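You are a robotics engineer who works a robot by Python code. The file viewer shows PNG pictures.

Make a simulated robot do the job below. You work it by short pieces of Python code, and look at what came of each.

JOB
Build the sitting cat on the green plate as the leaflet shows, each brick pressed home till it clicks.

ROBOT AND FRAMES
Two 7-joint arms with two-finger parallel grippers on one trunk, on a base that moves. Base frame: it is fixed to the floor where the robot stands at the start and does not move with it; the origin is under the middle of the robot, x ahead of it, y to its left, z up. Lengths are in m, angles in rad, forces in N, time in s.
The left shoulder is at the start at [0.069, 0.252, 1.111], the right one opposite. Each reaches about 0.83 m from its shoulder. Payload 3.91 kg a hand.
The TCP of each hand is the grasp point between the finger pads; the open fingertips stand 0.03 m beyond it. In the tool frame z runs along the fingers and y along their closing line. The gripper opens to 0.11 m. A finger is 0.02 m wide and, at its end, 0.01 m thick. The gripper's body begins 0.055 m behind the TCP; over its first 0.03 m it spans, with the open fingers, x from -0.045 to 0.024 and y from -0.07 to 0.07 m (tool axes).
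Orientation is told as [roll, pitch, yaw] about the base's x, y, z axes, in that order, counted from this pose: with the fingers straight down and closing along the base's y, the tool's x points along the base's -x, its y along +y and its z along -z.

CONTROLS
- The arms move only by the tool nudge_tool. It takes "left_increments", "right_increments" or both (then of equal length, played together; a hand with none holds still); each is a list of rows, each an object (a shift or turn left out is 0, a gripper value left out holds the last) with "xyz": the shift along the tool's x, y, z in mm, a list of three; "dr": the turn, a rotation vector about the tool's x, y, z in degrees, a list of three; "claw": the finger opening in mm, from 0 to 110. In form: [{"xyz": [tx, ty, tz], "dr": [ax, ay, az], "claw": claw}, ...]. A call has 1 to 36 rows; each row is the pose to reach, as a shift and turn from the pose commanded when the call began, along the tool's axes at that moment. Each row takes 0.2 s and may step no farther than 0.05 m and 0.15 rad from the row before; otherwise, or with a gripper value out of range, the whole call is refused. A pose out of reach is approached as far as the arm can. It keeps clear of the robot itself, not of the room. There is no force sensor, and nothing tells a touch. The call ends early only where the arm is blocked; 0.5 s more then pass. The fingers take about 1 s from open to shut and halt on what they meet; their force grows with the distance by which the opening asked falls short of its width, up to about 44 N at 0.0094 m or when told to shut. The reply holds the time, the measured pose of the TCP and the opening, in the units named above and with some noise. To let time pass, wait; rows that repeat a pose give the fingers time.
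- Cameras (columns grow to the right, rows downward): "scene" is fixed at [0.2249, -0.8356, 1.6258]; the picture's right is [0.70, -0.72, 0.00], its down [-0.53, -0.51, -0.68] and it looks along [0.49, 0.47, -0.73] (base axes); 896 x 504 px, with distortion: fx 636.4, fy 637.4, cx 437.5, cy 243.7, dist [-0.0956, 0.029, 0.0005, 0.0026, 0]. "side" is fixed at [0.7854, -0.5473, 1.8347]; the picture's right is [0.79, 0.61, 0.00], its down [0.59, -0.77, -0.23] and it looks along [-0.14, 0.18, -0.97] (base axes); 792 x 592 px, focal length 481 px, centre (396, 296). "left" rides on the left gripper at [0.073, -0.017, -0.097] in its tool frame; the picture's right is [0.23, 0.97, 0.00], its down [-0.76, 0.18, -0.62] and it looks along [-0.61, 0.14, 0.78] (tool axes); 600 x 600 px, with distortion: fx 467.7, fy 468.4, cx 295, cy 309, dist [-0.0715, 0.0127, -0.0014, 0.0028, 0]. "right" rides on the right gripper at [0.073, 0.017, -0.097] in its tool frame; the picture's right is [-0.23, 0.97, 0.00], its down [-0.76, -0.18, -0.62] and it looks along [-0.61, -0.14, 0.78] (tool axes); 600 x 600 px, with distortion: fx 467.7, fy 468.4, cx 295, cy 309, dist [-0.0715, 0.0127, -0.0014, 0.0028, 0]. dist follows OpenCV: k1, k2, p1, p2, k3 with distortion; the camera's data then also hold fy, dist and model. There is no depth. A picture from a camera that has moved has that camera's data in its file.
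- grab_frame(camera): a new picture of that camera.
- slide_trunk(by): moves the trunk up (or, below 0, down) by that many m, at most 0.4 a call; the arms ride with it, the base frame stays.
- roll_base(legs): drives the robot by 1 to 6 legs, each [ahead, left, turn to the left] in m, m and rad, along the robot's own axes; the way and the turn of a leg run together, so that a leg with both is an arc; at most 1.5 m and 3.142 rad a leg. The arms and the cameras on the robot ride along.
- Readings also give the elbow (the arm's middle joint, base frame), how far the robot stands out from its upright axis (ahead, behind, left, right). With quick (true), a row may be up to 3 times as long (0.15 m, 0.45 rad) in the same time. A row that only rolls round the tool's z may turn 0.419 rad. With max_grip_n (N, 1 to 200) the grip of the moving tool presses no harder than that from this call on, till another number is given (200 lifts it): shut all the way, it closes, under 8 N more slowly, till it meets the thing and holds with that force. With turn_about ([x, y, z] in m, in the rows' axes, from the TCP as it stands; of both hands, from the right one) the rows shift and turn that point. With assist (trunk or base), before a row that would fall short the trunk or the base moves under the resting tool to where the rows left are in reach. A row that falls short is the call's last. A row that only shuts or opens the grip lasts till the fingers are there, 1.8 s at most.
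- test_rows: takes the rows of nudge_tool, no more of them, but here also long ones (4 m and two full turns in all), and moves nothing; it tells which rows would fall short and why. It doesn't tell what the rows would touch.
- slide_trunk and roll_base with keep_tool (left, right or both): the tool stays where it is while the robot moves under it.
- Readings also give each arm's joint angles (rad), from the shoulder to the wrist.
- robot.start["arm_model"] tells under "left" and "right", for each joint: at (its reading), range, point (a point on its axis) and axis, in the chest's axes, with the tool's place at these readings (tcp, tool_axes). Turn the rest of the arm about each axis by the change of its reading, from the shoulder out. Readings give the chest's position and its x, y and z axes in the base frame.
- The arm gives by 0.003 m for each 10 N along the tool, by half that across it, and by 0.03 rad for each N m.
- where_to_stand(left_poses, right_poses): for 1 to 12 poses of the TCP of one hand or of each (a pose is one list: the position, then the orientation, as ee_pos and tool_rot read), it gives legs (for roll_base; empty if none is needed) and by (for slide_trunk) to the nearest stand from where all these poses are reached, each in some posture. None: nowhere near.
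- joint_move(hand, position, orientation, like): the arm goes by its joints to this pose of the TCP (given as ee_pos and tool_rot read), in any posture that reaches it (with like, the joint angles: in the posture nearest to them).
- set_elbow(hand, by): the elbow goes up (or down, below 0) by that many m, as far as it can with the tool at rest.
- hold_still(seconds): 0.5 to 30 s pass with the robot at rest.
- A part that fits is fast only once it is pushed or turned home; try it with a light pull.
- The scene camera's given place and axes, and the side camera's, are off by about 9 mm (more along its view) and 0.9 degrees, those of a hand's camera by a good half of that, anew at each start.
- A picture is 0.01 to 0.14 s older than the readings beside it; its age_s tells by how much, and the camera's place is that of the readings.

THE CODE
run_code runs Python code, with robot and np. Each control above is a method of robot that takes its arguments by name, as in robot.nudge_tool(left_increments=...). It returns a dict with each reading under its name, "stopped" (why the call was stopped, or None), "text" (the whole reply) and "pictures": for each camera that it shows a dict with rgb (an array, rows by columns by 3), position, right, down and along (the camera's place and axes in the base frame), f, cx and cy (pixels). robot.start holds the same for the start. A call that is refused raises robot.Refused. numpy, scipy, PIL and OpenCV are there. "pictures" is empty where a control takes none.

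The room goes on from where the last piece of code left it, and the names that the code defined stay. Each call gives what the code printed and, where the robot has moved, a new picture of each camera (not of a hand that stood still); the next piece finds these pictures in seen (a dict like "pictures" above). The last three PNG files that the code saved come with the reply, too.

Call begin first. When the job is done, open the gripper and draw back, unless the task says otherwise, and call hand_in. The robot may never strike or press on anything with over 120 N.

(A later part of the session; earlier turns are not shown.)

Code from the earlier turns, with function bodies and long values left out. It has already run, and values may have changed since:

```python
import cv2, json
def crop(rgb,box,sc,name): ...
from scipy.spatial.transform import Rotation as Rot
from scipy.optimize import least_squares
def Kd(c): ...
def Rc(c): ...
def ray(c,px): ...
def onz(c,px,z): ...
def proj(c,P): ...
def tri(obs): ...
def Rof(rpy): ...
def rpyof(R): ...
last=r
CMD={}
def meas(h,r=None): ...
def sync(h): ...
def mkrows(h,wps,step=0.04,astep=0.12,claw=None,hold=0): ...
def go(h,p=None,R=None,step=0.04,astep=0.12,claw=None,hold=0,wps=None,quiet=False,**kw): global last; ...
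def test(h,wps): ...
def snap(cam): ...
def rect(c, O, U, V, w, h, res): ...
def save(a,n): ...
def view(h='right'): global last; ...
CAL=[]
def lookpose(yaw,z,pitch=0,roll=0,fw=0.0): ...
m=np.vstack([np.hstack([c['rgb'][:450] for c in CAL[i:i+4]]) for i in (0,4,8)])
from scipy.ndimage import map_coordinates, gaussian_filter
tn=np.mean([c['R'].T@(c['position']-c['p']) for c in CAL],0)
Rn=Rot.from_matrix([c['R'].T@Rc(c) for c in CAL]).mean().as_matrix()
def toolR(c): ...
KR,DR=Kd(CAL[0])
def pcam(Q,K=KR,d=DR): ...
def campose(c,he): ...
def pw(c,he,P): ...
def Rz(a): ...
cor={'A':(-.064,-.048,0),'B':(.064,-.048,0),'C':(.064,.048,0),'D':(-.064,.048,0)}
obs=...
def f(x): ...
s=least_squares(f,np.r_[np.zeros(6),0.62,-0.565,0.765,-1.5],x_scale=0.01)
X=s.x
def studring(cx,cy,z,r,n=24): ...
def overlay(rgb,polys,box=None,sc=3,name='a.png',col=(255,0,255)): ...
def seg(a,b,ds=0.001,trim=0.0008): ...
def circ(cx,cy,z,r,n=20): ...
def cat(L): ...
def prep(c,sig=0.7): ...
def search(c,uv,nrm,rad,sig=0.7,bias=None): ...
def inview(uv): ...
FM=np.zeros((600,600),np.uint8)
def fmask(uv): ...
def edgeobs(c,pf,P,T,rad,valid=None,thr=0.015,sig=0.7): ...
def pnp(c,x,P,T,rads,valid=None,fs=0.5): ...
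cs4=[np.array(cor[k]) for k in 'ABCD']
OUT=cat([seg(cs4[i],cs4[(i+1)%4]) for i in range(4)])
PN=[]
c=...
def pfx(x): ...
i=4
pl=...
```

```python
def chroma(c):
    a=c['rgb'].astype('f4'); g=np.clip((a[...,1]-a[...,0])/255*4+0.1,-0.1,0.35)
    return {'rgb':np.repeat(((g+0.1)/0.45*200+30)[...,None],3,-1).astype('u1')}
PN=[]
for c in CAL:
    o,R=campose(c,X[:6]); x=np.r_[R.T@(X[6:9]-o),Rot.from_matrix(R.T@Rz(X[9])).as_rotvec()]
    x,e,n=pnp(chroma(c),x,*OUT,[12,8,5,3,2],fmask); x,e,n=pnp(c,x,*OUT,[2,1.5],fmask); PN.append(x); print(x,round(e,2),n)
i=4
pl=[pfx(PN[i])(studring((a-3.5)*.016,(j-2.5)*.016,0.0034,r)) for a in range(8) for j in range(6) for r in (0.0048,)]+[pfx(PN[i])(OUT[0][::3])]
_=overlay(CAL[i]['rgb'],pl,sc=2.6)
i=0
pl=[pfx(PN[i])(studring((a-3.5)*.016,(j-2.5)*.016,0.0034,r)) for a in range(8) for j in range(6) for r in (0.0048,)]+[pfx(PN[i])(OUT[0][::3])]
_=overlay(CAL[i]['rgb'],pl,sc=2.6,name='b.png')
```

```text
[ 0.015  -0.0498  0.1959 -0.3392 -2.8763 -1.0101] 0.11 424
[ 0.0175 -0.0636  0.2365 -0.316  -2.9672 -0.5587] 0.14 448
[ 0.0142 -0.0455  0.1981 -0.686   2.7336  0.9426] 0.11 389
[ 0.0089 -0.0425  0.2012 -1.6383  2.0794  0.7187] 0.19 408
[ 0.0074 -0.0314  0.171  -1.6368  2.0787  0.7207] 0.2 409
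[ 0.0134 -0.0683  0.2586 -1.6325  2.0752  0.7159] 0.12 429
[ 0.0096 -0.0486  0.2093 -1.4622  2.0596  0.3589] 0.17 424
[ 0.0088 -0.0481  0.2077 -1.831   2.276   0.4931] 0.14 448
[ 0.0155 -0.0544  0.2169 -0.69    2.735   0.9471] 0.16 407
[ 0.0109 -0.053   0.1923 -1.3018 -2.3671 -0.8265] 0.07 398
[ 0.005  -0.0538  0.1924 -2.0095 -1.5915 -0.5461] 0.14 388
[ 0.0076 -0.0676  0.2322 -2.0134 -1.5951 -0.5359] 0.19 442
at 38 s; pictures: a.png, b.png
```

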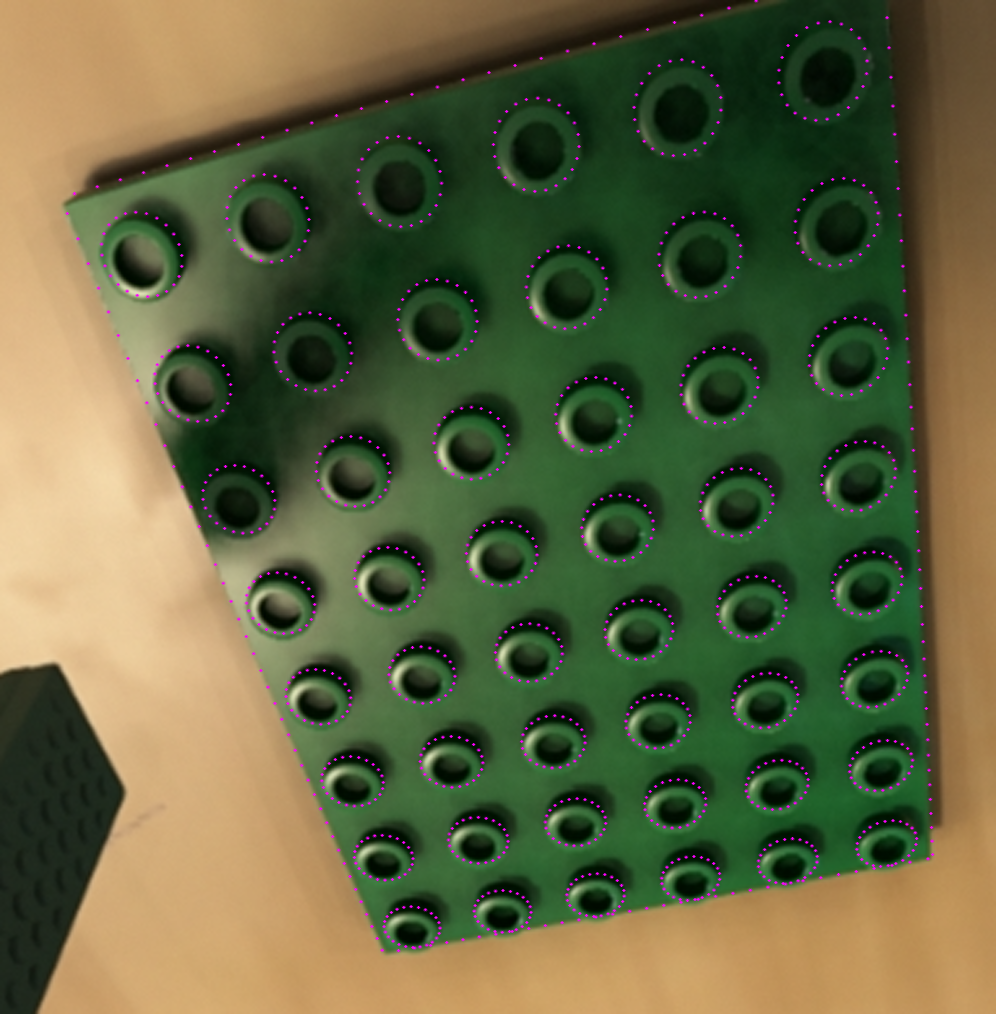

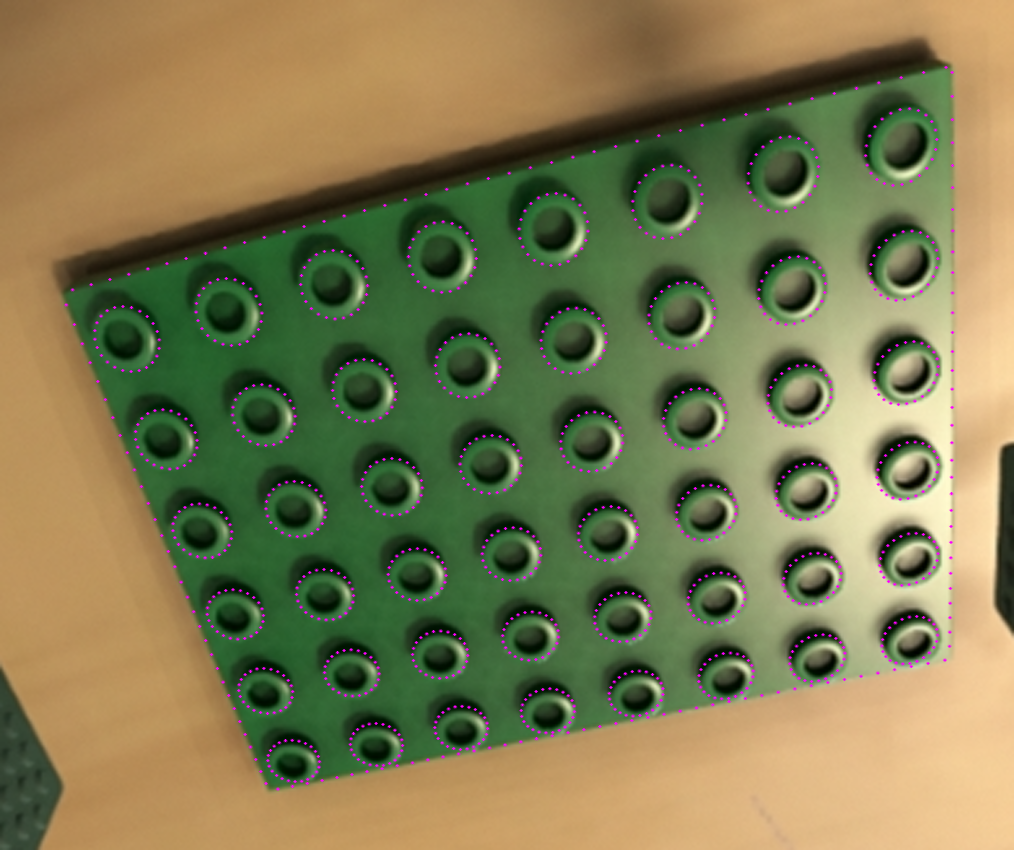

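```python
def platemodel(g):
    hs,ro,ri,mg=g
    cs=[np.array([sx*(.064-mg),sy*(.048-mg),0]) for sx,sy in [(-1,-1),(1,-1),(1,1),(-1,1)]]
    L=[]
    for i in range(4):
        a,b=cs[i],cs[(i+1)%4]; t=np.linspace(0.01,0.99,110)[:,None]; L.append((a+(b-a)*t,np.tile((b-a)/np.linalg.norm(b-a),(110,1))))
    for a in range(8):
        for j in range(6):
            L.append(circ((a-3.5)*.016,(j-2.5)*.016,hs,ro,12)); L.append(circ((a-3.5)*.016,(j-2.5)*.016,hs,ri,12))
    return cat(L)
g=np.array([0.0044,0.0046,0.003,0.0001]); xs=np.array(PN)
for rad in [2,1.5,1.5]:
    P,T=platemodel(g); E=[edgeobs(c,pfx(x),P,T,rad,fmask) for c,x in zip(CAL,xs)]
    def f(y):
        P,_=platemodel(y[:4]); out=[]
        for i,(idx,tg,n,w) in enumerate(E):
            out.append(((pfx(y[4+6*i:10+6*i])(P[idx])-tg)*n).sum(1)*w)
        return np.concatenate(out)
    s=least_squares(f,np.r_[g,xs.ravel()],loss='cauchy',f_scale=0.5,x_scale=np.r_[[.001]*4,([.001]*3+[.01]*3)*12],max_nfev=15)
    g=s.x[:4]; xs=s.x[4:].reshape(-1,6); print(g*1000,np.median(abs(s.fun)))
G=g
def hefit(CAL,xs,X):
    def f(x):
        out=[]
        for c,y in zip(CAL,xs):
            o,R=campose(c,x[:6]); 
            out.append(np.r_[(o+R@y[:3]-x[6:9])*1000, Rot.from_matrix(R@Rot.from_rotvec(y[3:]).as_matrix()@Rz(x[9]).T).as_rotvec()*100])
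        return np.array(out).ravel()
    s=least_squares(f,X,x_scale=0.01); return s.x,s.fun.reshape(-1,6)
X,res=hefit(CAL,xs,X); print(X); print(res.round(2))
```

```text
[4.5052 4.5941 2.8664 0.1799] 0.20031254266357346
[4.3052 4.6065 2.8665 0.2762] 0.1778989796530644
[4.2902 4.6072 2.8666 0.2816] 0.17852806507404734
[-0.0042 -0.0055  0.0079  0.0034  0.0028 -0.0013  0.6195 -0.5573  0.7669 -1.4924]
[[ 0.05  0.48 -0.84 -0.26  0.07  0.  ]
 [-0.09 -0.73  0.4  -0.2   0.58  0.12]
 [-0.85 -0.1   0.27  0.16  0.04  0.08]
 [ 0.42  0.04  0.67  0.03  0.03 -0.03]
 [-0.64 -0.53  0.59 -0.04  0.05 -0.01]
 [-0.62  0.71  0.58  0.14  0.3   0.04]
 [ 0.06  0.47 -0.76  0.05  0.11 -0.09]
 [ 0.94  0.13  0.51 -0.31  0.54 -0.06]
 [ 0.18 -0.92  0.11 -0.06  0.18  0.07]
 [ 1.07  1.06  0.26  0.16  0.19 -0.03]
 [-0.49 -0.92 -1.15 -0.31  0.08  0.  ]
 [-0.04  0.31 -0.66 -0.21  0.27 -0.1 ]]
at 38 s; pictures: none, as the robot has not moved
```

```python
AA=[(0.07,0.86,0,0,0.015),(0.07,0.9,0.3,0,0.03),(0.8,0.86,0,0,0.015),(1.64,0.86,0,0,0.015),(1.64,0.83,0,0,0.005),(1.64,0.92,0,0,0.03),(1.64,0.87,0,0.3,0.015),(1.64,0.87,0.3,0,0.015),(0.8,0.88,0,0,0.02),(-0.7,0.86,0,0,0.015),(-1.5,0.86,0,0,0.015),(-1.5,0.9,0,0,0.03)]
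for c,a in zip(CAL,AA): c['cmd']=lookpose(*a)
def hefit2(mode):
    def f(x):
        out=[]
        for c,y in zip(CAL,xs):
            p,Rt=c['cmd'] if mode==0 else ((c['p'],toolR(c)) if mode==1 else ((c['cmd'][0],toolR(c)) if mode==2 else (c['p'],c['cmd'][1])))
            o=p+Rt@(tn+x[:3]); R=Rt@Rn@Rot.from_rotvec(x[3:6]).as_matrix()
            out.append(np.r_[(o+R@y[:3]-x[6:9])*1000, Rot.from_matrix(R@Rot.from_rotvec(y[3:]).as_matrix()@(Rot.from_rotvec([x[10],x[11],0]).as_matrix()@Rz(x[9])).T).as_rotvec()*200])
        return np.array(out).ravel()
    s=least_squares(f,np.r_[X,0,0],x_scale=0.01); return s.x,s.fun.reshape(-1,6)
for m in range(4):
    x,res=hefit2(m); print(m,x,res.std(0).round(2))
    if m==0: print(res.round(2))
print(np.array([c['R'].T@(c['position']-c['p']) for c in CAL])*1000)
print(np.array([Rot.from_matrix(toolR(c).T@c['R']).as_rotvec() for c in CAL])*1000)
```

```text
0 [-0.0044 -0.005   0.0084  0.0044 -0.0011  0.0024  0.619  -0.5572  0.766  -1.4969 -0.0022  0.0042] [0.33 0.31 0.27 0.37 0.5  0.5 ]
[[ 0.14  0.4  -0.28  0.43 -0.26 -0.13]
 [ 0.06 -0.42 -0.14 -0.61  1.25 -0.26]
 [-0.02 -0.29  0.22 -0.33 -0.6   0.44]
 [ 0.32  0.12 -0.18  0.36 -0.21  0.29]
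 [-0.55 -0.09  0.36  0.4  -0.29  0.38]
 [-0.49  0.14 -0.31  0.37  0.28  0.49]
 [ 0.28  0.57 -0.06  0.09 -0.38 -0.79]
 [ 0.42 -0.41 -0.44 -0.61  0.51  0.59]
 [-0.36 -0.25  0.09  0.03  0.36  0.46]
 [ 0.22  0.03  0.41  0.28 -0.05 -0.03]
 [ 0.31 -0.14  0.01 -0.25 -0.5  -0.62]
 [-0.34  0.35  0.32 -0.16 -0.12 -0.81]]
1 [-0.0044 -0.0053  0.0078  0.0041  0.0011  0.0011  0.6195 -0.5573  0.7669 -1.4953 -0.0009  0.0023] [0.58 0.63 0.63 0.33 0.34 0.12]
2 [-0.0044 -0.0053  0.0087  0.0039  0.0008  0.0014  0.6192 -0.5571  0.7657 -1.4957 -0.0009  0.0022] [0.31 0.26 0.28 0.34 0.34 0.13]
3 [-0.0045 -0.005   0.0075  0.0045 -0.0008  0.0021  0.6193 -0.5574  0.7672 -1.4965 -0.0022  0.0042] [0.59 0.66 0.62 0.36 0.51 0.5 ]
[[ 74.3494  16.7218 -98.1744]
 [ 72.8291  18.8649 -96.8681]
 [ 72.7325  16.6991 -98.496 ]
 [ 72.7648  18.4986 -97.0665]
 [ 71.6991  18.364  -96.7026]
 [ 72.397   17.5597 -97.6353]
 [ 72.0946  17.5703 -98.3771]
 [ 72.6659  18.0483 -97.5158]
 [ 73.5671  18.8353 -98.3329]
 [ 73.6382  15.8531 -96.6949]
 [ 73.4487  16.8551 -99.0435]
 [ 72.9861  16.3204 -98.2434]]
[[-3.162  -0.1404  2.918 ]
 [-0.4251  1.7819  1.3179]
 [-0.183   1.3868  0.8119]
 [ 1.7305 -1.5655 -2.5432]
 [ 1.3247 -0.4496 -0.7961]
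 [-1.137   0.438   1.1317]
 [ 0.2307  0.2279 -2.2308]
 [-1.5719  0.9924 -0.0143]
 [-0.3768 -1.1837  0.6402]
 [ 0.6394 -0.1009  0.1133]
 [ 1.4671 -0.4209 -0.6585]
 [ 1.4634 -0.9659 -0.6903]]
at 38 s; pictures: none, as the robot has not moved
```

```python
def campose(c,he):
    Rt=toolR(c); return np.array(c['position'])+Rt@(he[:3]), Rt@Rn@Rot.from_rotvec(he[3:6]).as_matrix()
X,res=hefit(CAL,xs,X); print(X); print(res.round(2)); print(res.std(0))
print(np.array([c['position']-toolR(c)@tn-c['cmd'][0] for c in CAL])*1000)
print(np.array([Rot.from_matrix(toolR(c)@c['cmd'][1].T).as_rotvec() for c in CAL])*1000)
```

```text
[-0.0042 -0.0047  0.0095  0.0033  0.      0.0022  0.6186 -0.557   0.7652 -1.4968]
[[-0.55 -0.45 -0.4  -0.26  0.06 -0.  ]
 [ 0.13  0.63 -0.32 -0.33  0.56  0.14]
 [ 0.48 -0.51  1.09  0.17  0.03  0.07]
 [-0.02 -0.48 -0.18  0.04  0.04 -0.04]
 [-1.16  0.16 -0.54 -0.03  0.05 -0.01]
 [-0.09  0.91  0.5   0.15  0.3   0.03]
 [ 0.32  0.85 -0.03 -0.07  0.1  -0.08]
 [ 1.09 -0.48  0.36 -0.28  0.41 -0.04]
 [-0.74 -0.65  0.59 -0.05  0.18  0.07]
 [ 0.49  0.35 -0.84  0.15  0.18 -0.03]
 [ 0.09 -0.54  0.06 -0.32  0.07 -0.  ]
 [-0.03  0.23 -0.28 -0.22  0.27 -0.1 ]]
[0.5765 0.5628 0.5241 0.1821 0.1605 0.065 ]
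[[-1.0553 -0.7317  0.1558]
 [-0.4433  0.7197  0.054 ]
 [ 0.4492 -0.6354  1.0363]
 [-0.5954 -0.233   0.2548]
 [-0.7376  0.6968 -0.6208]
 [-0.0284  0.9226  1.0246]
 [ 0.312   0.7554  0.164 ]
 [ 0.4586  0.4177  1.0091]
 [-0.8363 -0.4544  0.6851]
 [-0.4001 -0.0163 -0.9887]
 [-1.0434 -0.3365  0.3258]
 [-0.589  -0.1453 -0.3138]]
[[-3.0972 -1.0741 -0.0836]
 [ 1.2015 -3.7071  2.0893]
 [ 4.3919 -0.3468 -2.1873]
 [-0.3318 -3.299  -2.5488]
 [-1.2623 -2.7682 -2.7957]
 [ 0.6465 -3.1005 -2.8678]
 [-0.3115 -1.7963  2.8011]
 [ 1.2179 -3.3426 -3.9571]
 [ 0.3575 -3.6681 -2.3657]
 [ 2.7275 -0.8599 -0.8879]
 [ 1.4506 -0.3629  2.3411]
 [ 1.9939 -0.3198  2.309 ]]
at 38 s; pictures: none, as the robot has not moved
```

```python
x,res=hefit2(2); HE=x[:6].copy(); PL=x[6:10].copy(); print(HE,PL)
TC=tn+HE[:3]; RC=Rn@Rot.from_rotvec(HE[3:]).as_matrix()
def ptool(P): return pcam((np.array(P,float)-TC)@RC)
pts=[(sx*w,sy*0.055,z) for sy in (-1,1) for sx in (-1,1) for w,z in [(0.01,0.03),(0.01,0.0),(0.01,-0.02)]]
print(ptool(pts).round(1))
c=CAL[11]
L=[]
for sy in (-1,1):
    for a,b in [((-.01,.03),(.01,.03)),((-.01,.03),(-.01,-.03)),((.01,.03),(.01,-.03))]:
        L.append(ptool(seg((a[0],sy*.055,a[1]),(b[0],sy*.055,b[1]),0.002,0)[0]))
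a=overlay(CAL[7]['rgb'],L,box=(0,230,180,480),sc=4,name=None); b=overlay(CAL[7]['rgb'],L,box=(450,150,600,400),sc=4,name=None)
save(np.hstack([a,b]),'a.png')
```

```text
[-0.0044 -0.0053  0.0087  0.0039  0.0008  0.0014] [ 0.6192 -0.5571  0.7657 -1.4957]
[[147.9 303.2]
 [121.6 370. ]
 [ 98.6 429.3]
 [120.5 251.6]
 [ 85.7 314.9]
 [ 54.4 373. ]
 [498.8 235. ]
 [540.9 296.8]
 [579.5 354.2]
 [500.9 170.7]
 [549.1 224.6]
 [595.2 277.2]]
at 38 s; pictures: a.png
```

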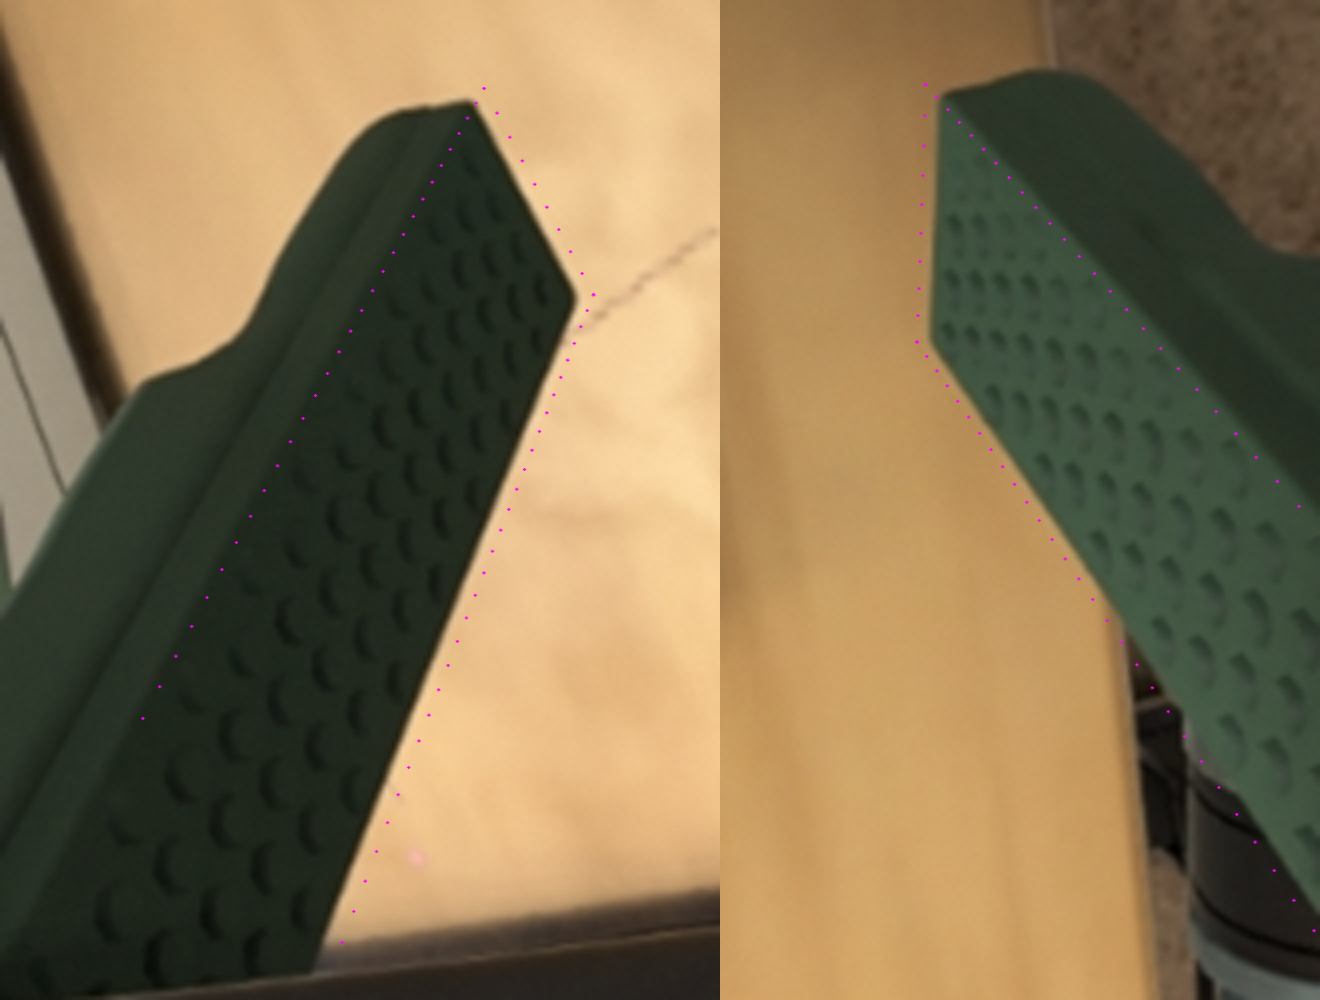

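```python
def view(h='right',wait=0.5):
    global last
    if wait: last=robot.hold_still(seconds=wait)
    c=dict(snap(h)); c['p'],c['R']=meas(h); c['w']=last[h+'_grip_width']; c['q']=last[h+'_joint angles']; c['cmd']=(CMD[h][0].copy(),CMD[h][1].copy())
    return c
def cam(c,usecmd=True):
    Rt=toolR(c); p=c['cmd'][0] if usecmd else (c['p']+np.array(c['position'])-Rt@tn)/2
    return p+Rt@TC, Rt@RC
def pworld(c,usecmd=True):
    o,R=cam(c,usecmd); return lambda P: pcam((np.array(P,float)-o)@R)
def fixed(c):
    o,R=cam(c); d=dict(c); d['position']=o; d['right'],d['down'],d['along']=R.T; return d
go('right',(0.63,-0.5,0.92),(0,0,0.1))
for p in [(0.76,-0.30,0.9),(0.84,-0.27,0.88),(0.76,-0.18,0.9),(0.73,-0.07,0.9),(0.8,-0.06,0.88)]:
    print(p,test('right',[(p,(0,0,0.3))]))
SV=[]
go('right',(0.77,-0.30,0.90),(0,0,0.2)); SV.append(view())
go('right',(0.76,-0.19,0.90),(0,0,0.3)); SV.append(view())
save(np.hstack([c['rgb'] for c in SV]),'a.png')
```

```text
right t 40.8 pos [ 0.6297 -0.5     0.9211] rpy [0.002, 0.002, 0.098] w 0.11 err mm [-0.3  0.   1.1] deg [ 0.1   0.13 -0.11]
(0.76, -0.3, 0.9) every row is in reach
(0.84, -0.27, 0.88) every row is in reach
(0.76, -0.18, 0.9) every row is in reach
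(0.73, -0.07, 0.9) every row is in reach
(0.8, -0.06, 0.88) every row is in reach
right t 42.9 pos [ 0.7709 -0.3021  0.8999] rpy [0.0, 0.002, 0.202] w 0.11 err mm [ 0.9 -2.1 -0.1] deg [-0.02  0.11  0.11]
right t 44.4 pos [ 0.7595 -0.1901  0.9004] rpy [0.001, -0.002, 0.299] w 0.11 err mm [-0.5 -0.1  0.4] deg [ 0.09 -0.09 -0.06]
at 45 s; pictures: scene, right, side, a.png
```

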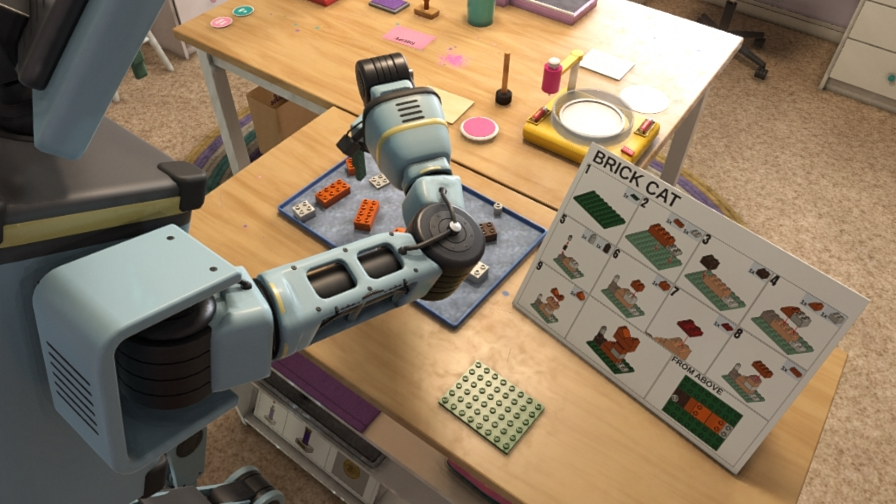

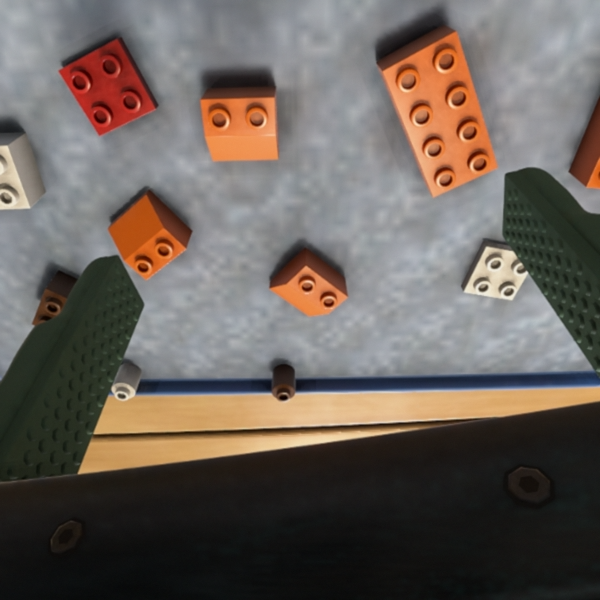

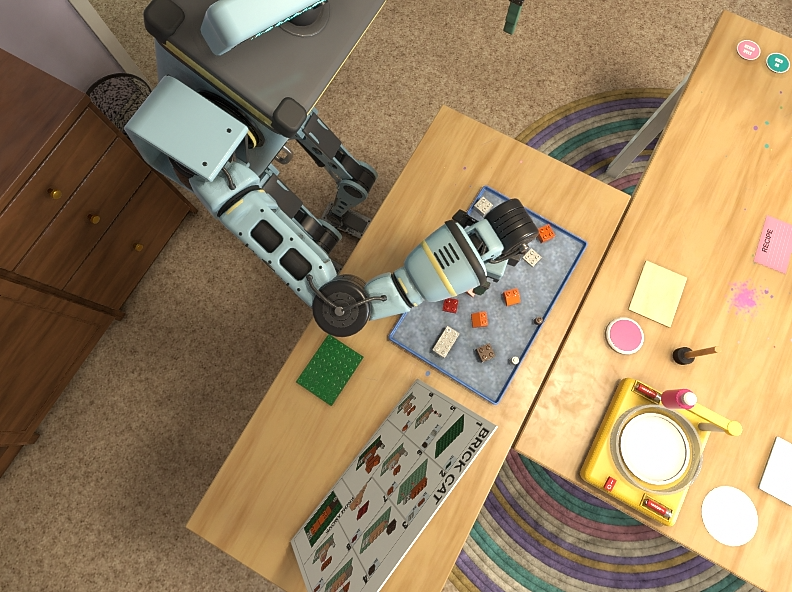

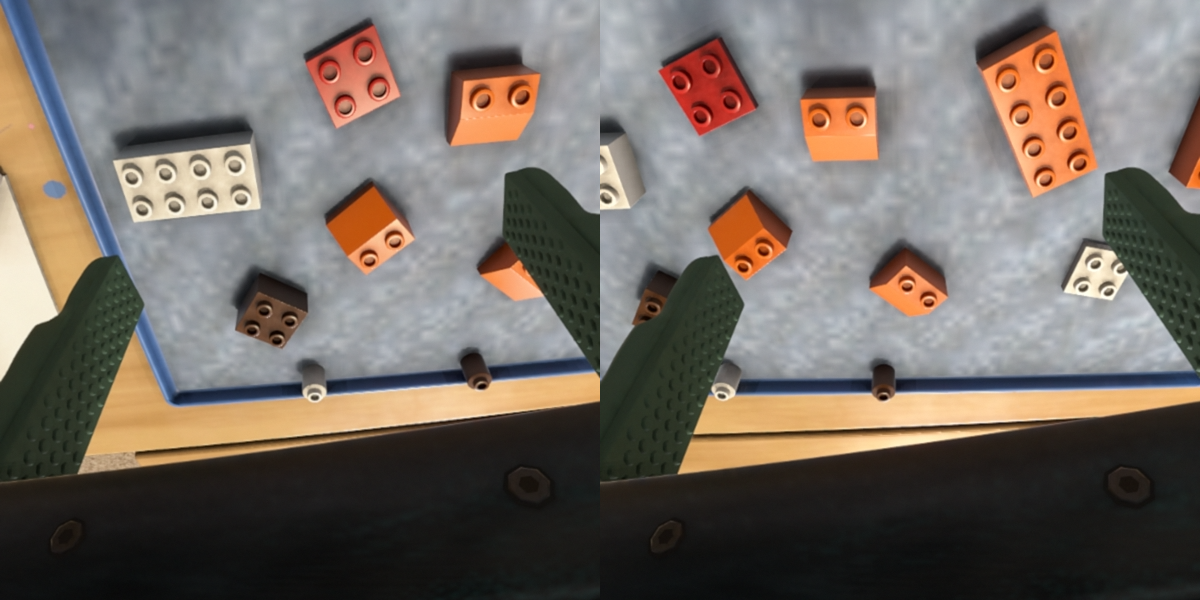

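```python
print(last['right_elbow'])
go('right',(0.75,-0.075,0.90),(0,0,0.4)); SV.append(view()); print(last['right_elbow'])
go('right',(0.70,-0.07,0.90),(0,0,1.3)); SV.append(view()); print(last['right_elbow'],last['right_joint angles'])
save(np.hstack([c['rgb'] for c in SV[2:]]),'a.png')
```

```text
[0.6097, -0.4538, 1.0306]
right t 46.0 pos [ 0.75   -0.076   0.9001] rpy [-0.004, -0.003, 0.401] w 0.11 err mm [ 0.  -1.   0.1] deg [-0.14 -0.25  0.06]
[0.6106, -0.3494, 1.0408]
right t 48.5 pos [ 0.7003 -0.0699  0.9003] rpy [0.001, -0.003, 1.301] w 0.11 err mm [0.3 0.1 0.3] deg [0.18 0.01 0.06]
[0.6125, -0.3651, 1.0424] [1.805, 0.079, -1.306, 1.377, 1.267, -1.749, 0.077]
at 49 s; pictures: scene, right, side, a.png
```

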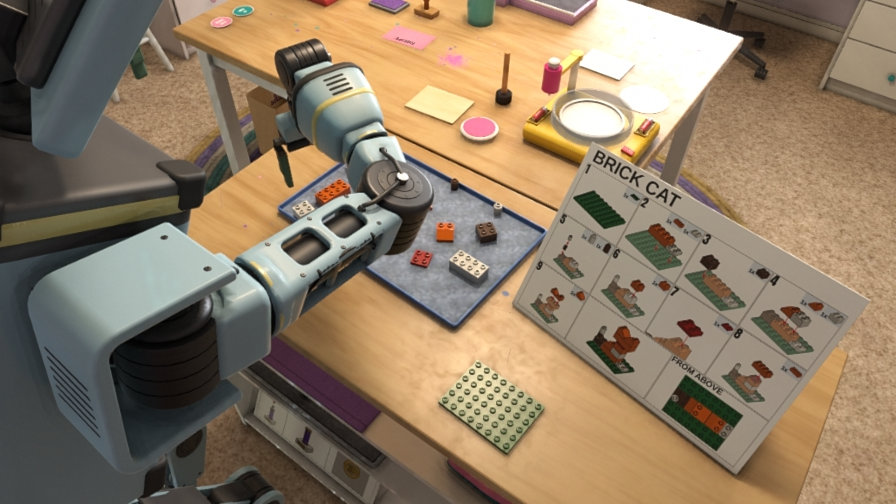

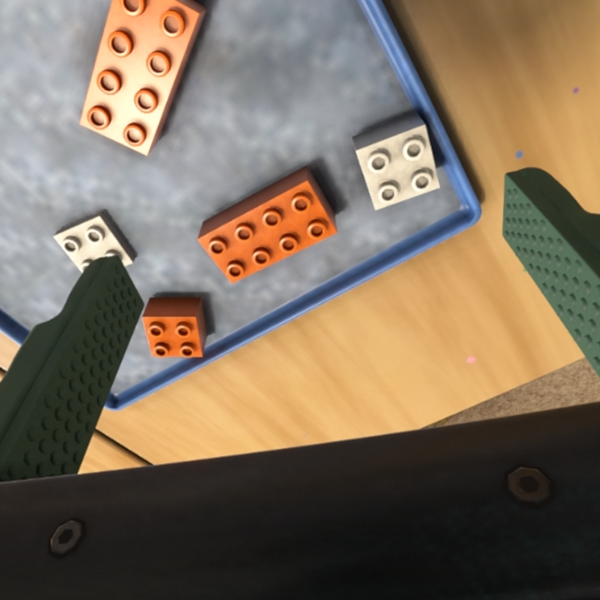

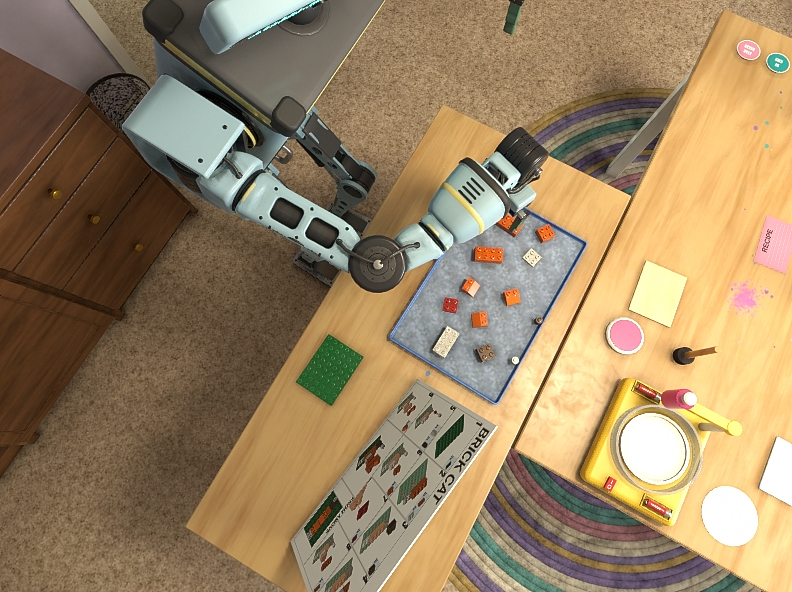

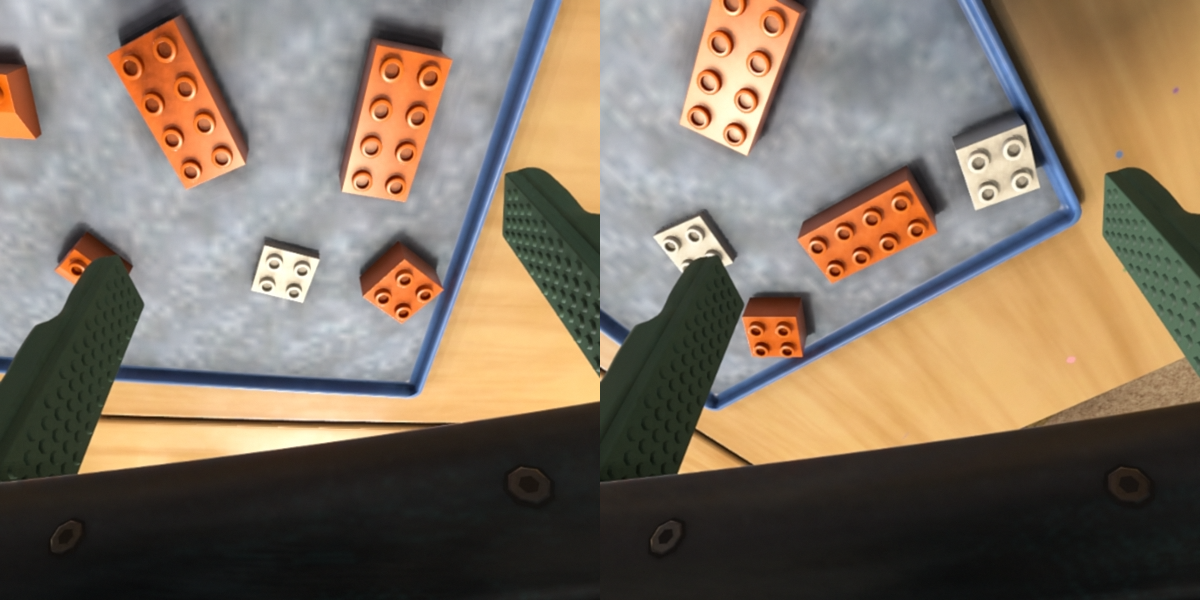

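```python
from scipy.spatial import ConvexHull
HS,RO,RI=0.0043,0.0046,0.00287
HB,HP=0.0192,0.0064
class Shape:
    def __init__(s,V,studs,H,edges=True,extra=None):
        s.V=np.array(V,float); s.H=H; s.studs=studs
        h=ConvexHull(s.V); eq=np.unique(h.equations.round(7),axis=0); s.eq=eq
        on=np.abs(s.V@eq[:,:3].T+eq[:,3])<1e-6
        L=[];kind=[]
        if edges:
            for i in range(len(V)):
                for j in range(i):
                    if (on[i]&on[j]).sum()>=2:
                        e=seg(s.V[i],s.V[j],0.0008,0.0008); L.append(e)
                        kind+=[1 if max(s.V[i,2],s.V[j,2])<1e-6 else 0]*len(e[0])
        for (a,b) in studs:
            for r in (RO,RI):
                e=circ(a,b,H+HS,r,16); L.append(e); kind+=[2]*16
        if extra:
            for e,k in extra: L.append(e); kind+=[k]*len(e[0])
        s.P,s.T=cat(L); s.kind=np.array(kind)
def boxV(a,b,z0,z1): return [(sx*a,sy*b,z) for sx in(-1,1) for sy in(-1,1) for z in(z0,z1)]
def mkbox(nx,ny,H,mg=0.0002): return Shape(boxV(nx*.008-mg,ny*.008-mg,0,H),[((i-(nx-1)/2)*.016,(j-(ny-1)/2)*.016) for i in range(nx) for j in range(ny)],H)
def mkslope(lip=0.0034,xk=0.0):
    a=0.0158; return Shape([(x,sy*a,z) for sy in(-1,1) for x,z in[(-a,0),(a,0),(a,lip),(xk,HB),(-a,HB)]],[(-.008,-.008),(-.008,.008)],HB)
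def mkround(r=0.0078):
    V=[(r*np.cos(a),r*np.sin(a),z) for a in np.arange(24)*np.pi/12 for z in (0,HB)]
    return Shape(V,[(0,0)],HB,edges=False,extra=[(circ(0,0,HB,r+1e-5,40),0),(circ(0,0,0,r+1e-5,40),1)])
SH={'24':mkbox(4,2,HB),'22':mkbox(2,2,HB),'pl':mkbox(2,2,HP),'sl':mkslope(),'rd':mkround()}
def blocked(eq,o,P,eps=2e-4):
    # does the segment o->P pass through convex body (local coords)?
    d=P-o; num=-(eq[:,:3]@o+eq[:,3]+eps); den=d@eq[:,:3].T
    with np.errstate(divide='ignore',invalid='ignore'): t=num/den
    t0=np.where(den<0,t,-np.inf).max(1); t1=np.where(den>0,t,np.inf).min(1)
    return (np.maximum(t0,0)<np.minimum(t1,1))
STUD=Shape([(RO*np.cos(a),RO*np.sin(a),z) for a in np.arange(12)*np.pi/6 for z in (0,HS)],[(0,0)],0,edges=False)
def boxeq(lo,hi): return np.array([[-1,0,0,lo[0]],[1,0,0,-hi[0]],[0,-1,0,lo[1]],[0,1,0,-hi[1]],[0,0,-1,lo[2]],[0,0,1,-hi[2]]],float)
def fingerblock(w,Pt):
    m=np.zeros(len(Pt),bool)
    for sy in(-1,1):
        for (y0,y1,z1) in [(0.0,0.013,0.0308),(0.0,0.024,0.008)]:
            ys=sorted([sy*(w/2+y0),sy*(w/2+y1)])
            m|=blocked(boxeq((-.0108,ys[0],-.06),(.0108,ys[1],z1)),TC,Pt,eps=-3e-4)
    return m
def selfvis(sh,ol):
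    v=~blocked(sh.eq,ol,sh.P,eps=2e-5)
    for a,b in sh.studs:
        off=np.array([a,b,sh.H]); v&=~(blocked(STUD.eq,ol-off,sh.P-off,eps=-2e-4)&(sh.kind!=2))
    return v
def T4(x): return Rz(x[3]),np.array(x[:3])
def fitw(sh,x,views,rads=(8,5,3,2,1.5),free=(0,1,2,3),others=(),usebot=False,verbose=False):
    x=np.array(x,float); free=list(free)
    for rad in rads:
        E=[]
        for c in views:
            R,t=T4(x); o,Rcam=cam(c); Pw=sh.P@R.T+t
            v=selfvis(sh,R.T@(o-t))
            if not usebot: v&=sh.kind!=1
            v&=~fingerblock(c['w'],(Pw-c['cmd'][0])@toolR(c))
            for s2,x2 in others:
                R2,t2=T4(x2); v&=~blocked(s2.eq,R2.T@(o-t2),(Pw-t2)@R2)
            if rad>4 and (sh.kind==0).sum()>60: v&=sh.kind!=2
            pf=pworld(c); P=sh.P[v]
            if len(P)<5 or inview(pf(Pw[v])).sum()<5: continue
            idx,tg,n,w=edgeobs(c,pf,Pw[v],sh.T[v]@R.T,rad,sig=0.7 if rad<5 else 1.2)
            E.append((pf,P[idx],tg,n,w))
        def f(y):
            z=x.copy(); z[free]=y; R,t=T4(z)
            return np.concatenate([((pf(P@R.T+t)-tg)*n).sum(1)*w for pf,P,tg,n,w in E])
        s=least_squares(f,x[free],loss='cauchy',f_scale=max(0.5,rad/4),x_scale=np.array([.001,.001,.001,.03])[free]); x[free]=s.x
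    return x,float(np.median(abs(s.fun))),len(s.fun)
def showw(c,items,name='a.png',sc=2,box=None):
    o,_=cam(c); L=[]
    for sh,x in items:
        R,t=T4(x); v=selfvis(sh,R.T@(o-t)); uv=pworld(c)(sh.P[v][::2]@R.T+t); uv=uv[inview(uv)]
        if len(uv): L.append(uv)
    return overlay(c['rgb'],L,box=box,sc=sc,name=name,col=(0,255,255))
def guess(c,a,b,z):
    A,Bp=onz(fixed(c),[a,b],z); return A,Bp,np.arctan2(*(Bp-A)[1::-1])
# triangulate a stud for the height
print(tri([(fixed(SV[1]),(408,79)),(fixed(SV[2]),(131,67))]),tri([(fixed(SV[0]),(330,70)),(fixed(SV[1]),(80,80))]))
ZT=0.7635
BR={}
def ini(k,kind,c,a,b,mode):
    sh=SH[kind]; A,Bp,an=guess(c,a,b,ZT+sh.H+HS); m=(A+Bp)/2
    if mode=='diag': an-=np.arctan2(1,3 if kind=='24' else 1)
    BR[k]=[kind,np.array([m[0],m[1],ZT,an])]
    return m,an
def inislope(k,c,a,b,toward):
    A,Bp,an=guess(c,a,b,ZT+HB+HS); m=(A+Bp)/2; t=onz(fixed(c),[toward],ZT+0.005)[0]-m
    an+=np.pi/2
    if np.cos(an)*t[0]+np.sin(an)*t[1]<0: an-=np.pi
    BR[k]=['sl',np.array([m[0]+.008*np.cos(an),m[1]+.008*np.sin(an),ZT,an])]
ini('o24b','24',SV[2],(131,67),(222,156),'diag'); ini('o24a','24',SV[2],(392,69),(396,186),'diag')
ini('wp','pl',SV[2],(274,262),(293,293),'diag'); ini('o22','22',SV[2],(404,279),(402,312),'diag')
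ini('w22','22',SV[3],(378,161),(423,181),'diag'); ini('red','pl',SV[0],(330,70),(379,88),'diag')
ini('br22','22',SV[0],(265,310),(277,340),'diag'); ini('w24','24',SV[0],(132,176),(240,195),'diag')
inislope('s1',SV[1],(219,118),(257,117),(243,158)); inislope('s2',SV[1],(307,286),(329,300),(290,305)); inislope('s3',SV[0],(370,258),(395,239),(348,203))
print(BR)
save(np.hstack([showw(c,[(SH[k],x) for k,x in BR.values()],None,1.2,(0,0,600,450)) for c in (SV[0],SV[2])]),'a.png')
```

```text
(array([ 0.7305, -0.1493,  0.7841]), [np.float64(1.0), np.float64(1.0)]) (array([ 0.7415, -0.288 ,  0.7744]), [np.float64(1.0), np.float64(1.0)])
{'o24b': ['24', array([ 0.7456, -0.1289,  0.7635,  0.5829])], 'o24a': ['24', array([ 0.7378, -0.0377,  0.7635,  0.0078])], 'wp': ['pl', array([ 0.8297, -0.0711,  0.7635, -0.1583])], 'o22': ['22', array([ 0.8216, -0.0068,  0.7635, -0.5187])], 'w22': ['22', array([ 0.6668, -0.0384,  0.7635,  1.4465])], 'red': ['pl', array([ 0.7458, -0.2773,  0.7635,  0.4386])], 'br22': ['22', array([ 0.8711, -0.3195,  0.7635, -0.5436])], 'w24': ['24', array([ 0.7863, -0.3538,  0.7635,  1.0251])], 's1': ['sl', array([ 0.7577, -0.2175,  0.7635,  0.0878])], 's2': ['sl', array([ 0.845 , -0.1797,  0.7635, -0.5855])], 's3': ['sl', array([ 0.8166, -0.2665,  0.7635,  3.8878])]}
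at 49 s; pictures: a.png
```

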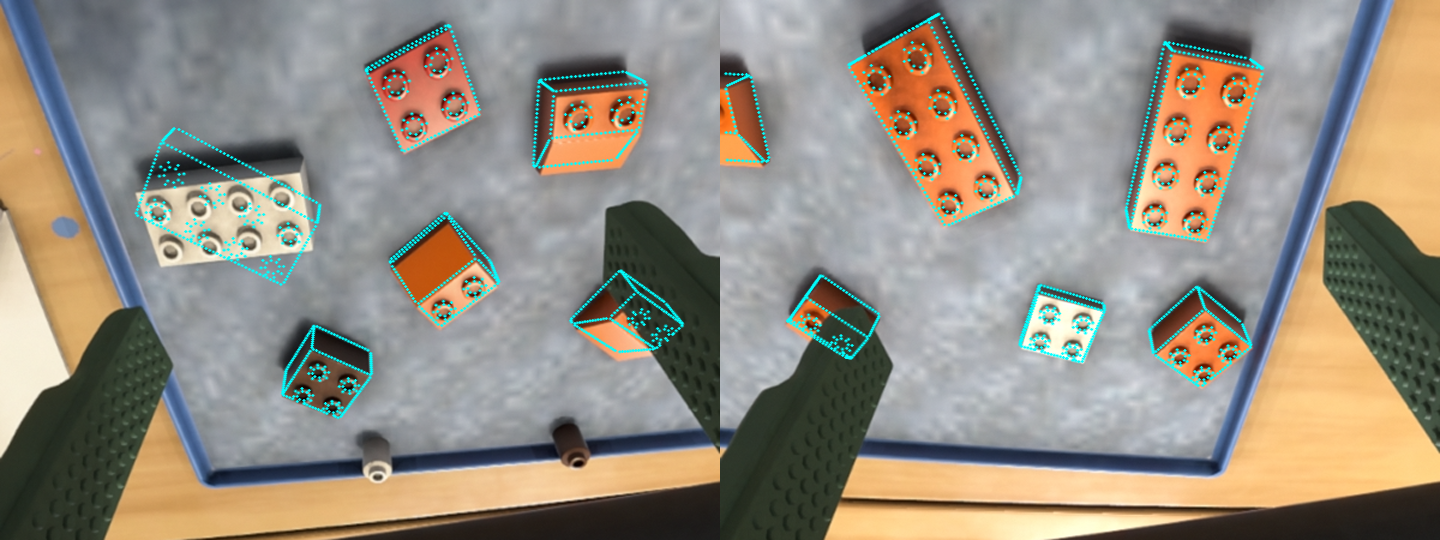

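```python
BR['w24'][1][3]+=2*np.arctan2(1,3)
for lip in (0.0034,0.005,0.0064,0.008):
    print(lip,[ (lambda r:(r[0].round(4),round(r[1],2)))(fitw(mkslope(lip),BR[k][1],SV[:3],rads=(5,3,2,1.5))) for k in ('s1','s2','s3')])
for k,(kind,x) in BR.items():
    if kind=='sl': continue
    y,e,n=fitw(SH[kind],x,SV,rads=(5,3,2,1.5)); BR[k][1]=y; print(k,y,round(e,2),n)
a=showw(SV[2],[(SH[k],x) for k,x in BR.values()],None,3,(90,10,470,340)); save(a,'a.png')
crop(SV[0]['rgb'],(290,10,560,290),4,'b.png')
```

```text
0.0034 [(array([ 0.7589, -0.2175,  0.7661,  0.0861]), 0.34), (array([ 0.8467, -0.18  ,  0.7625, -0.6343]), 0.35), (array([ 0.8173, -0.2675,  0.7631,  3.8853]), 0.47)]
0.005 [(array([ 0.7584, -0.2175,  0.7656,  0.0676]), 0.41), (array([ 0.8467, -0.1801,  0.7625, -0.642 ]), 0.35), (array([ 0.8172, -0.2676,  0.763 ,  3.8802]), 0.4)]
0.0064 [(array([ 0.758 , -0.2173,  0.766 ,  0.106 ]), 0.43), (array([ 0.8469, -0.1802,  0.7622, -0.6507]), 0.28), (array([ 0.8171, -0.2676,  0.7629,  3.8747]), 0.42)]
0.008 [(array([ 0.7583, -0.2174,  0.7658,  0.0681]), 0.46), (array([ 0.8469, -0.1801,  0.7617, -0.6573]), 0.3), (array([ 0.8169, -0.2675,  0.7631,  3.8688]), 0.48)]
o24b [ 0.7466 -0.1296  0.7622  0.5725] 0.3 1496
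o24a [ 0.7385 -0.0372  0.7627  0.0081] 0.24 1058
wp [ 0.8311 -0.0708  0.7624 -0.1167] 0.29 676
o22 [ 0.8231 -0.0054  0.7623 -0.5102] 0.32 611
w22 [ 0.6673 -0.0382  0.7644  1.4477] 0.17 324
red [ 0.7457 -0.278   0.7638  0.4539] 0.33 497
br22 [ 0.8703 -0.3201  0.7649 -0.511 ] 0.32 360
w24 [ 0.7875 -0.3538  0.7641  1.6527] 0.15 566
at 49 s; pictures: a.png, b.png
```

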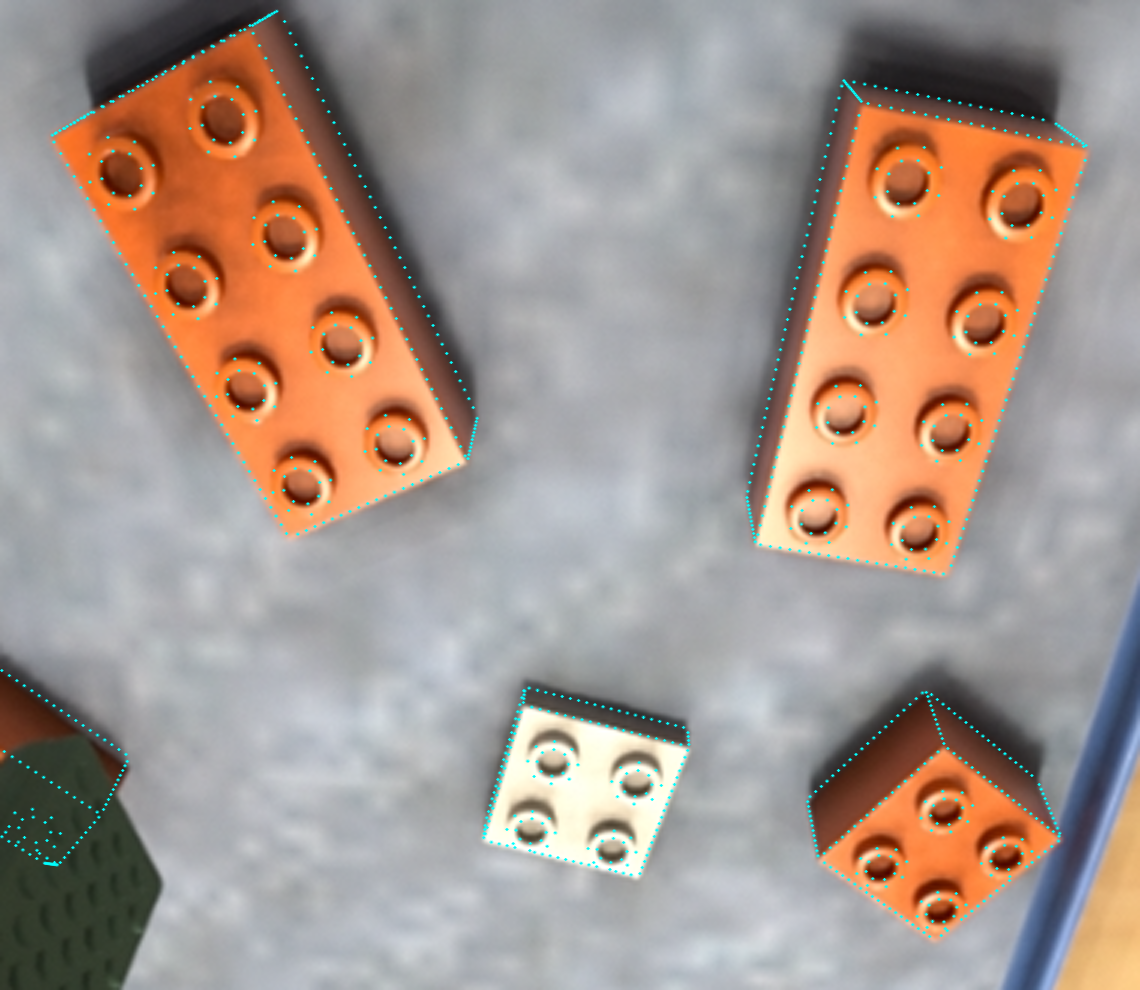

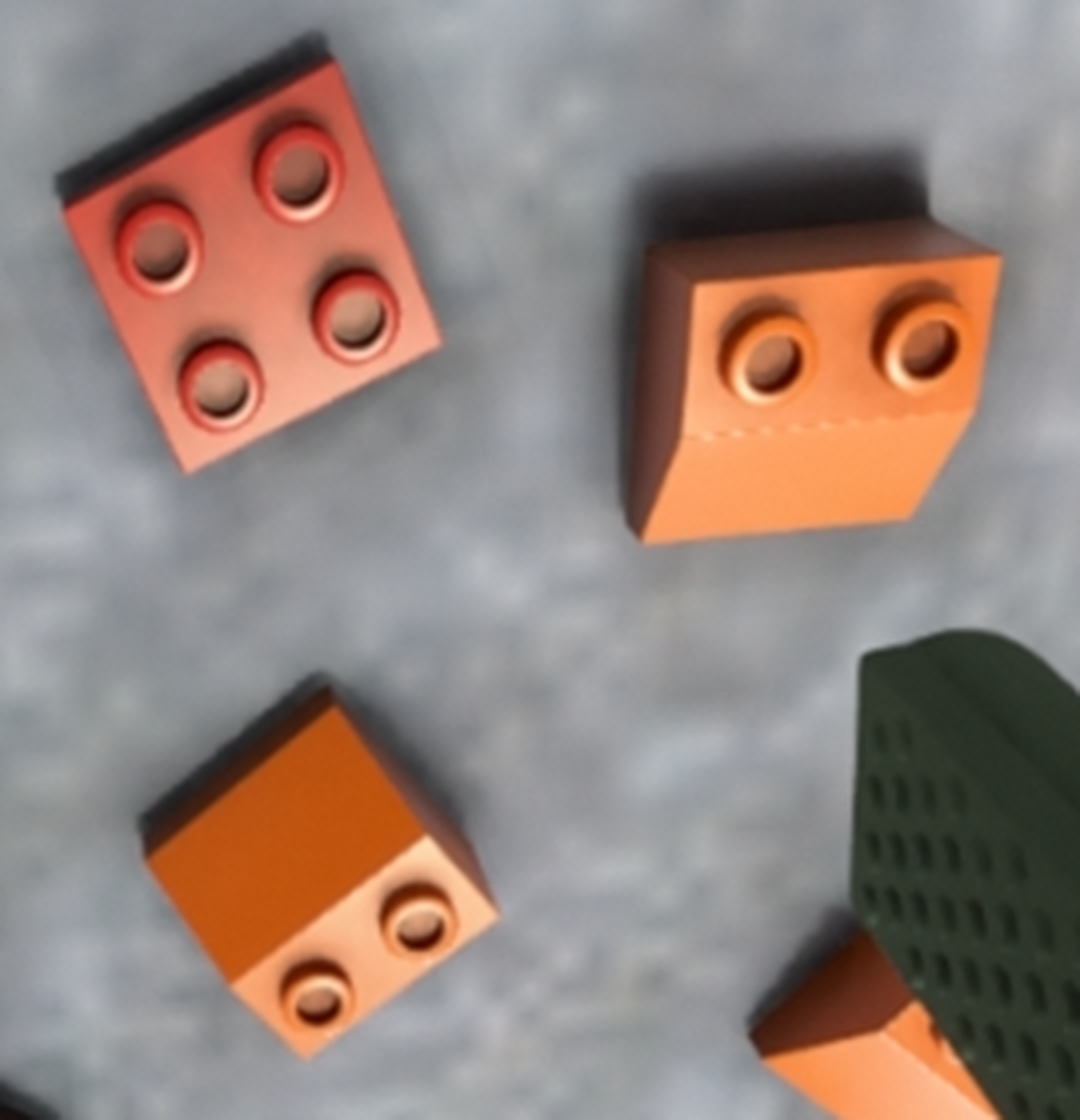

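```python
ZT=0.7632
SH['sl']=mkslope(0.0064)
for k in ('s1','s2','s3'): BR[k][1]=fitw(SH['sl'],np.r_[BR[k][1][:2],ZT,BR[k][1][3]],SV[:3],rads=(5,3,2,1.5),free=(0,1,3))[0]
def wrap(a): return (a+np.pi)%(2*np.pi)-np.pi
def hover(k,yaw,dz=0.03,claw=56,tip=0.007,off=(0,0),zsafe=0.90):
    kind,x=BR[k]; R=Rof((0,0,yaw)); p=np.array([x[0],x[1],ZT+0.03+tip+dz])+R@np.r_[off,0]
    cur=CMD['right'][0]
    if np.linalg.norm(cur[:2]-p[:2])>0.02 or abs(wrap(rpyof(CMD['right'][1])[2]-yaw))>0.3:
        if cur[2]<zsafe-0.001: go('right',(cur[0],cur[1],zsafe),quiet=True)
        go('right',(p[0],p[1],max(zsafe,p[2])),R,claw=claw,quiet=True)
    go('right',p,R,step=0.025,claw=claw)
    c=view(); 
    y,e,n=fitw(SH[kind],np.r_[x[:2],ZT,x[3]],[c],rads=(5,3,2,1.5),free=(0,1,3)); y2,e2,_=fitw(SH[kind],y,[c],rads=(2,1.5))
    print(k,'fit',y,round(e,2),n,'free z',y2,round(e2,2)); BR[k][1]=y
    showw(c,[(SH[kind],y)],'a.png',3)
    return c
c=hover('o24b',0.5725)
```

```text
right t 51.8 pos [ 0.747  -0.1297  0.83  ] rpy [0.001, -0.003, 0.575] w 0.0563 err mm [ 0.4 -0.1 -0.2] deg [ 0.14 -0.11  0.14]
o24b fit [ 0.7467 -0.1293  0.7632  0.5687] 0.34 504 free z [ 0.7463 -0.1294  0.7641  0.5688] 0.19
at 52 s; pictures: scene, right, side, a.png
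```

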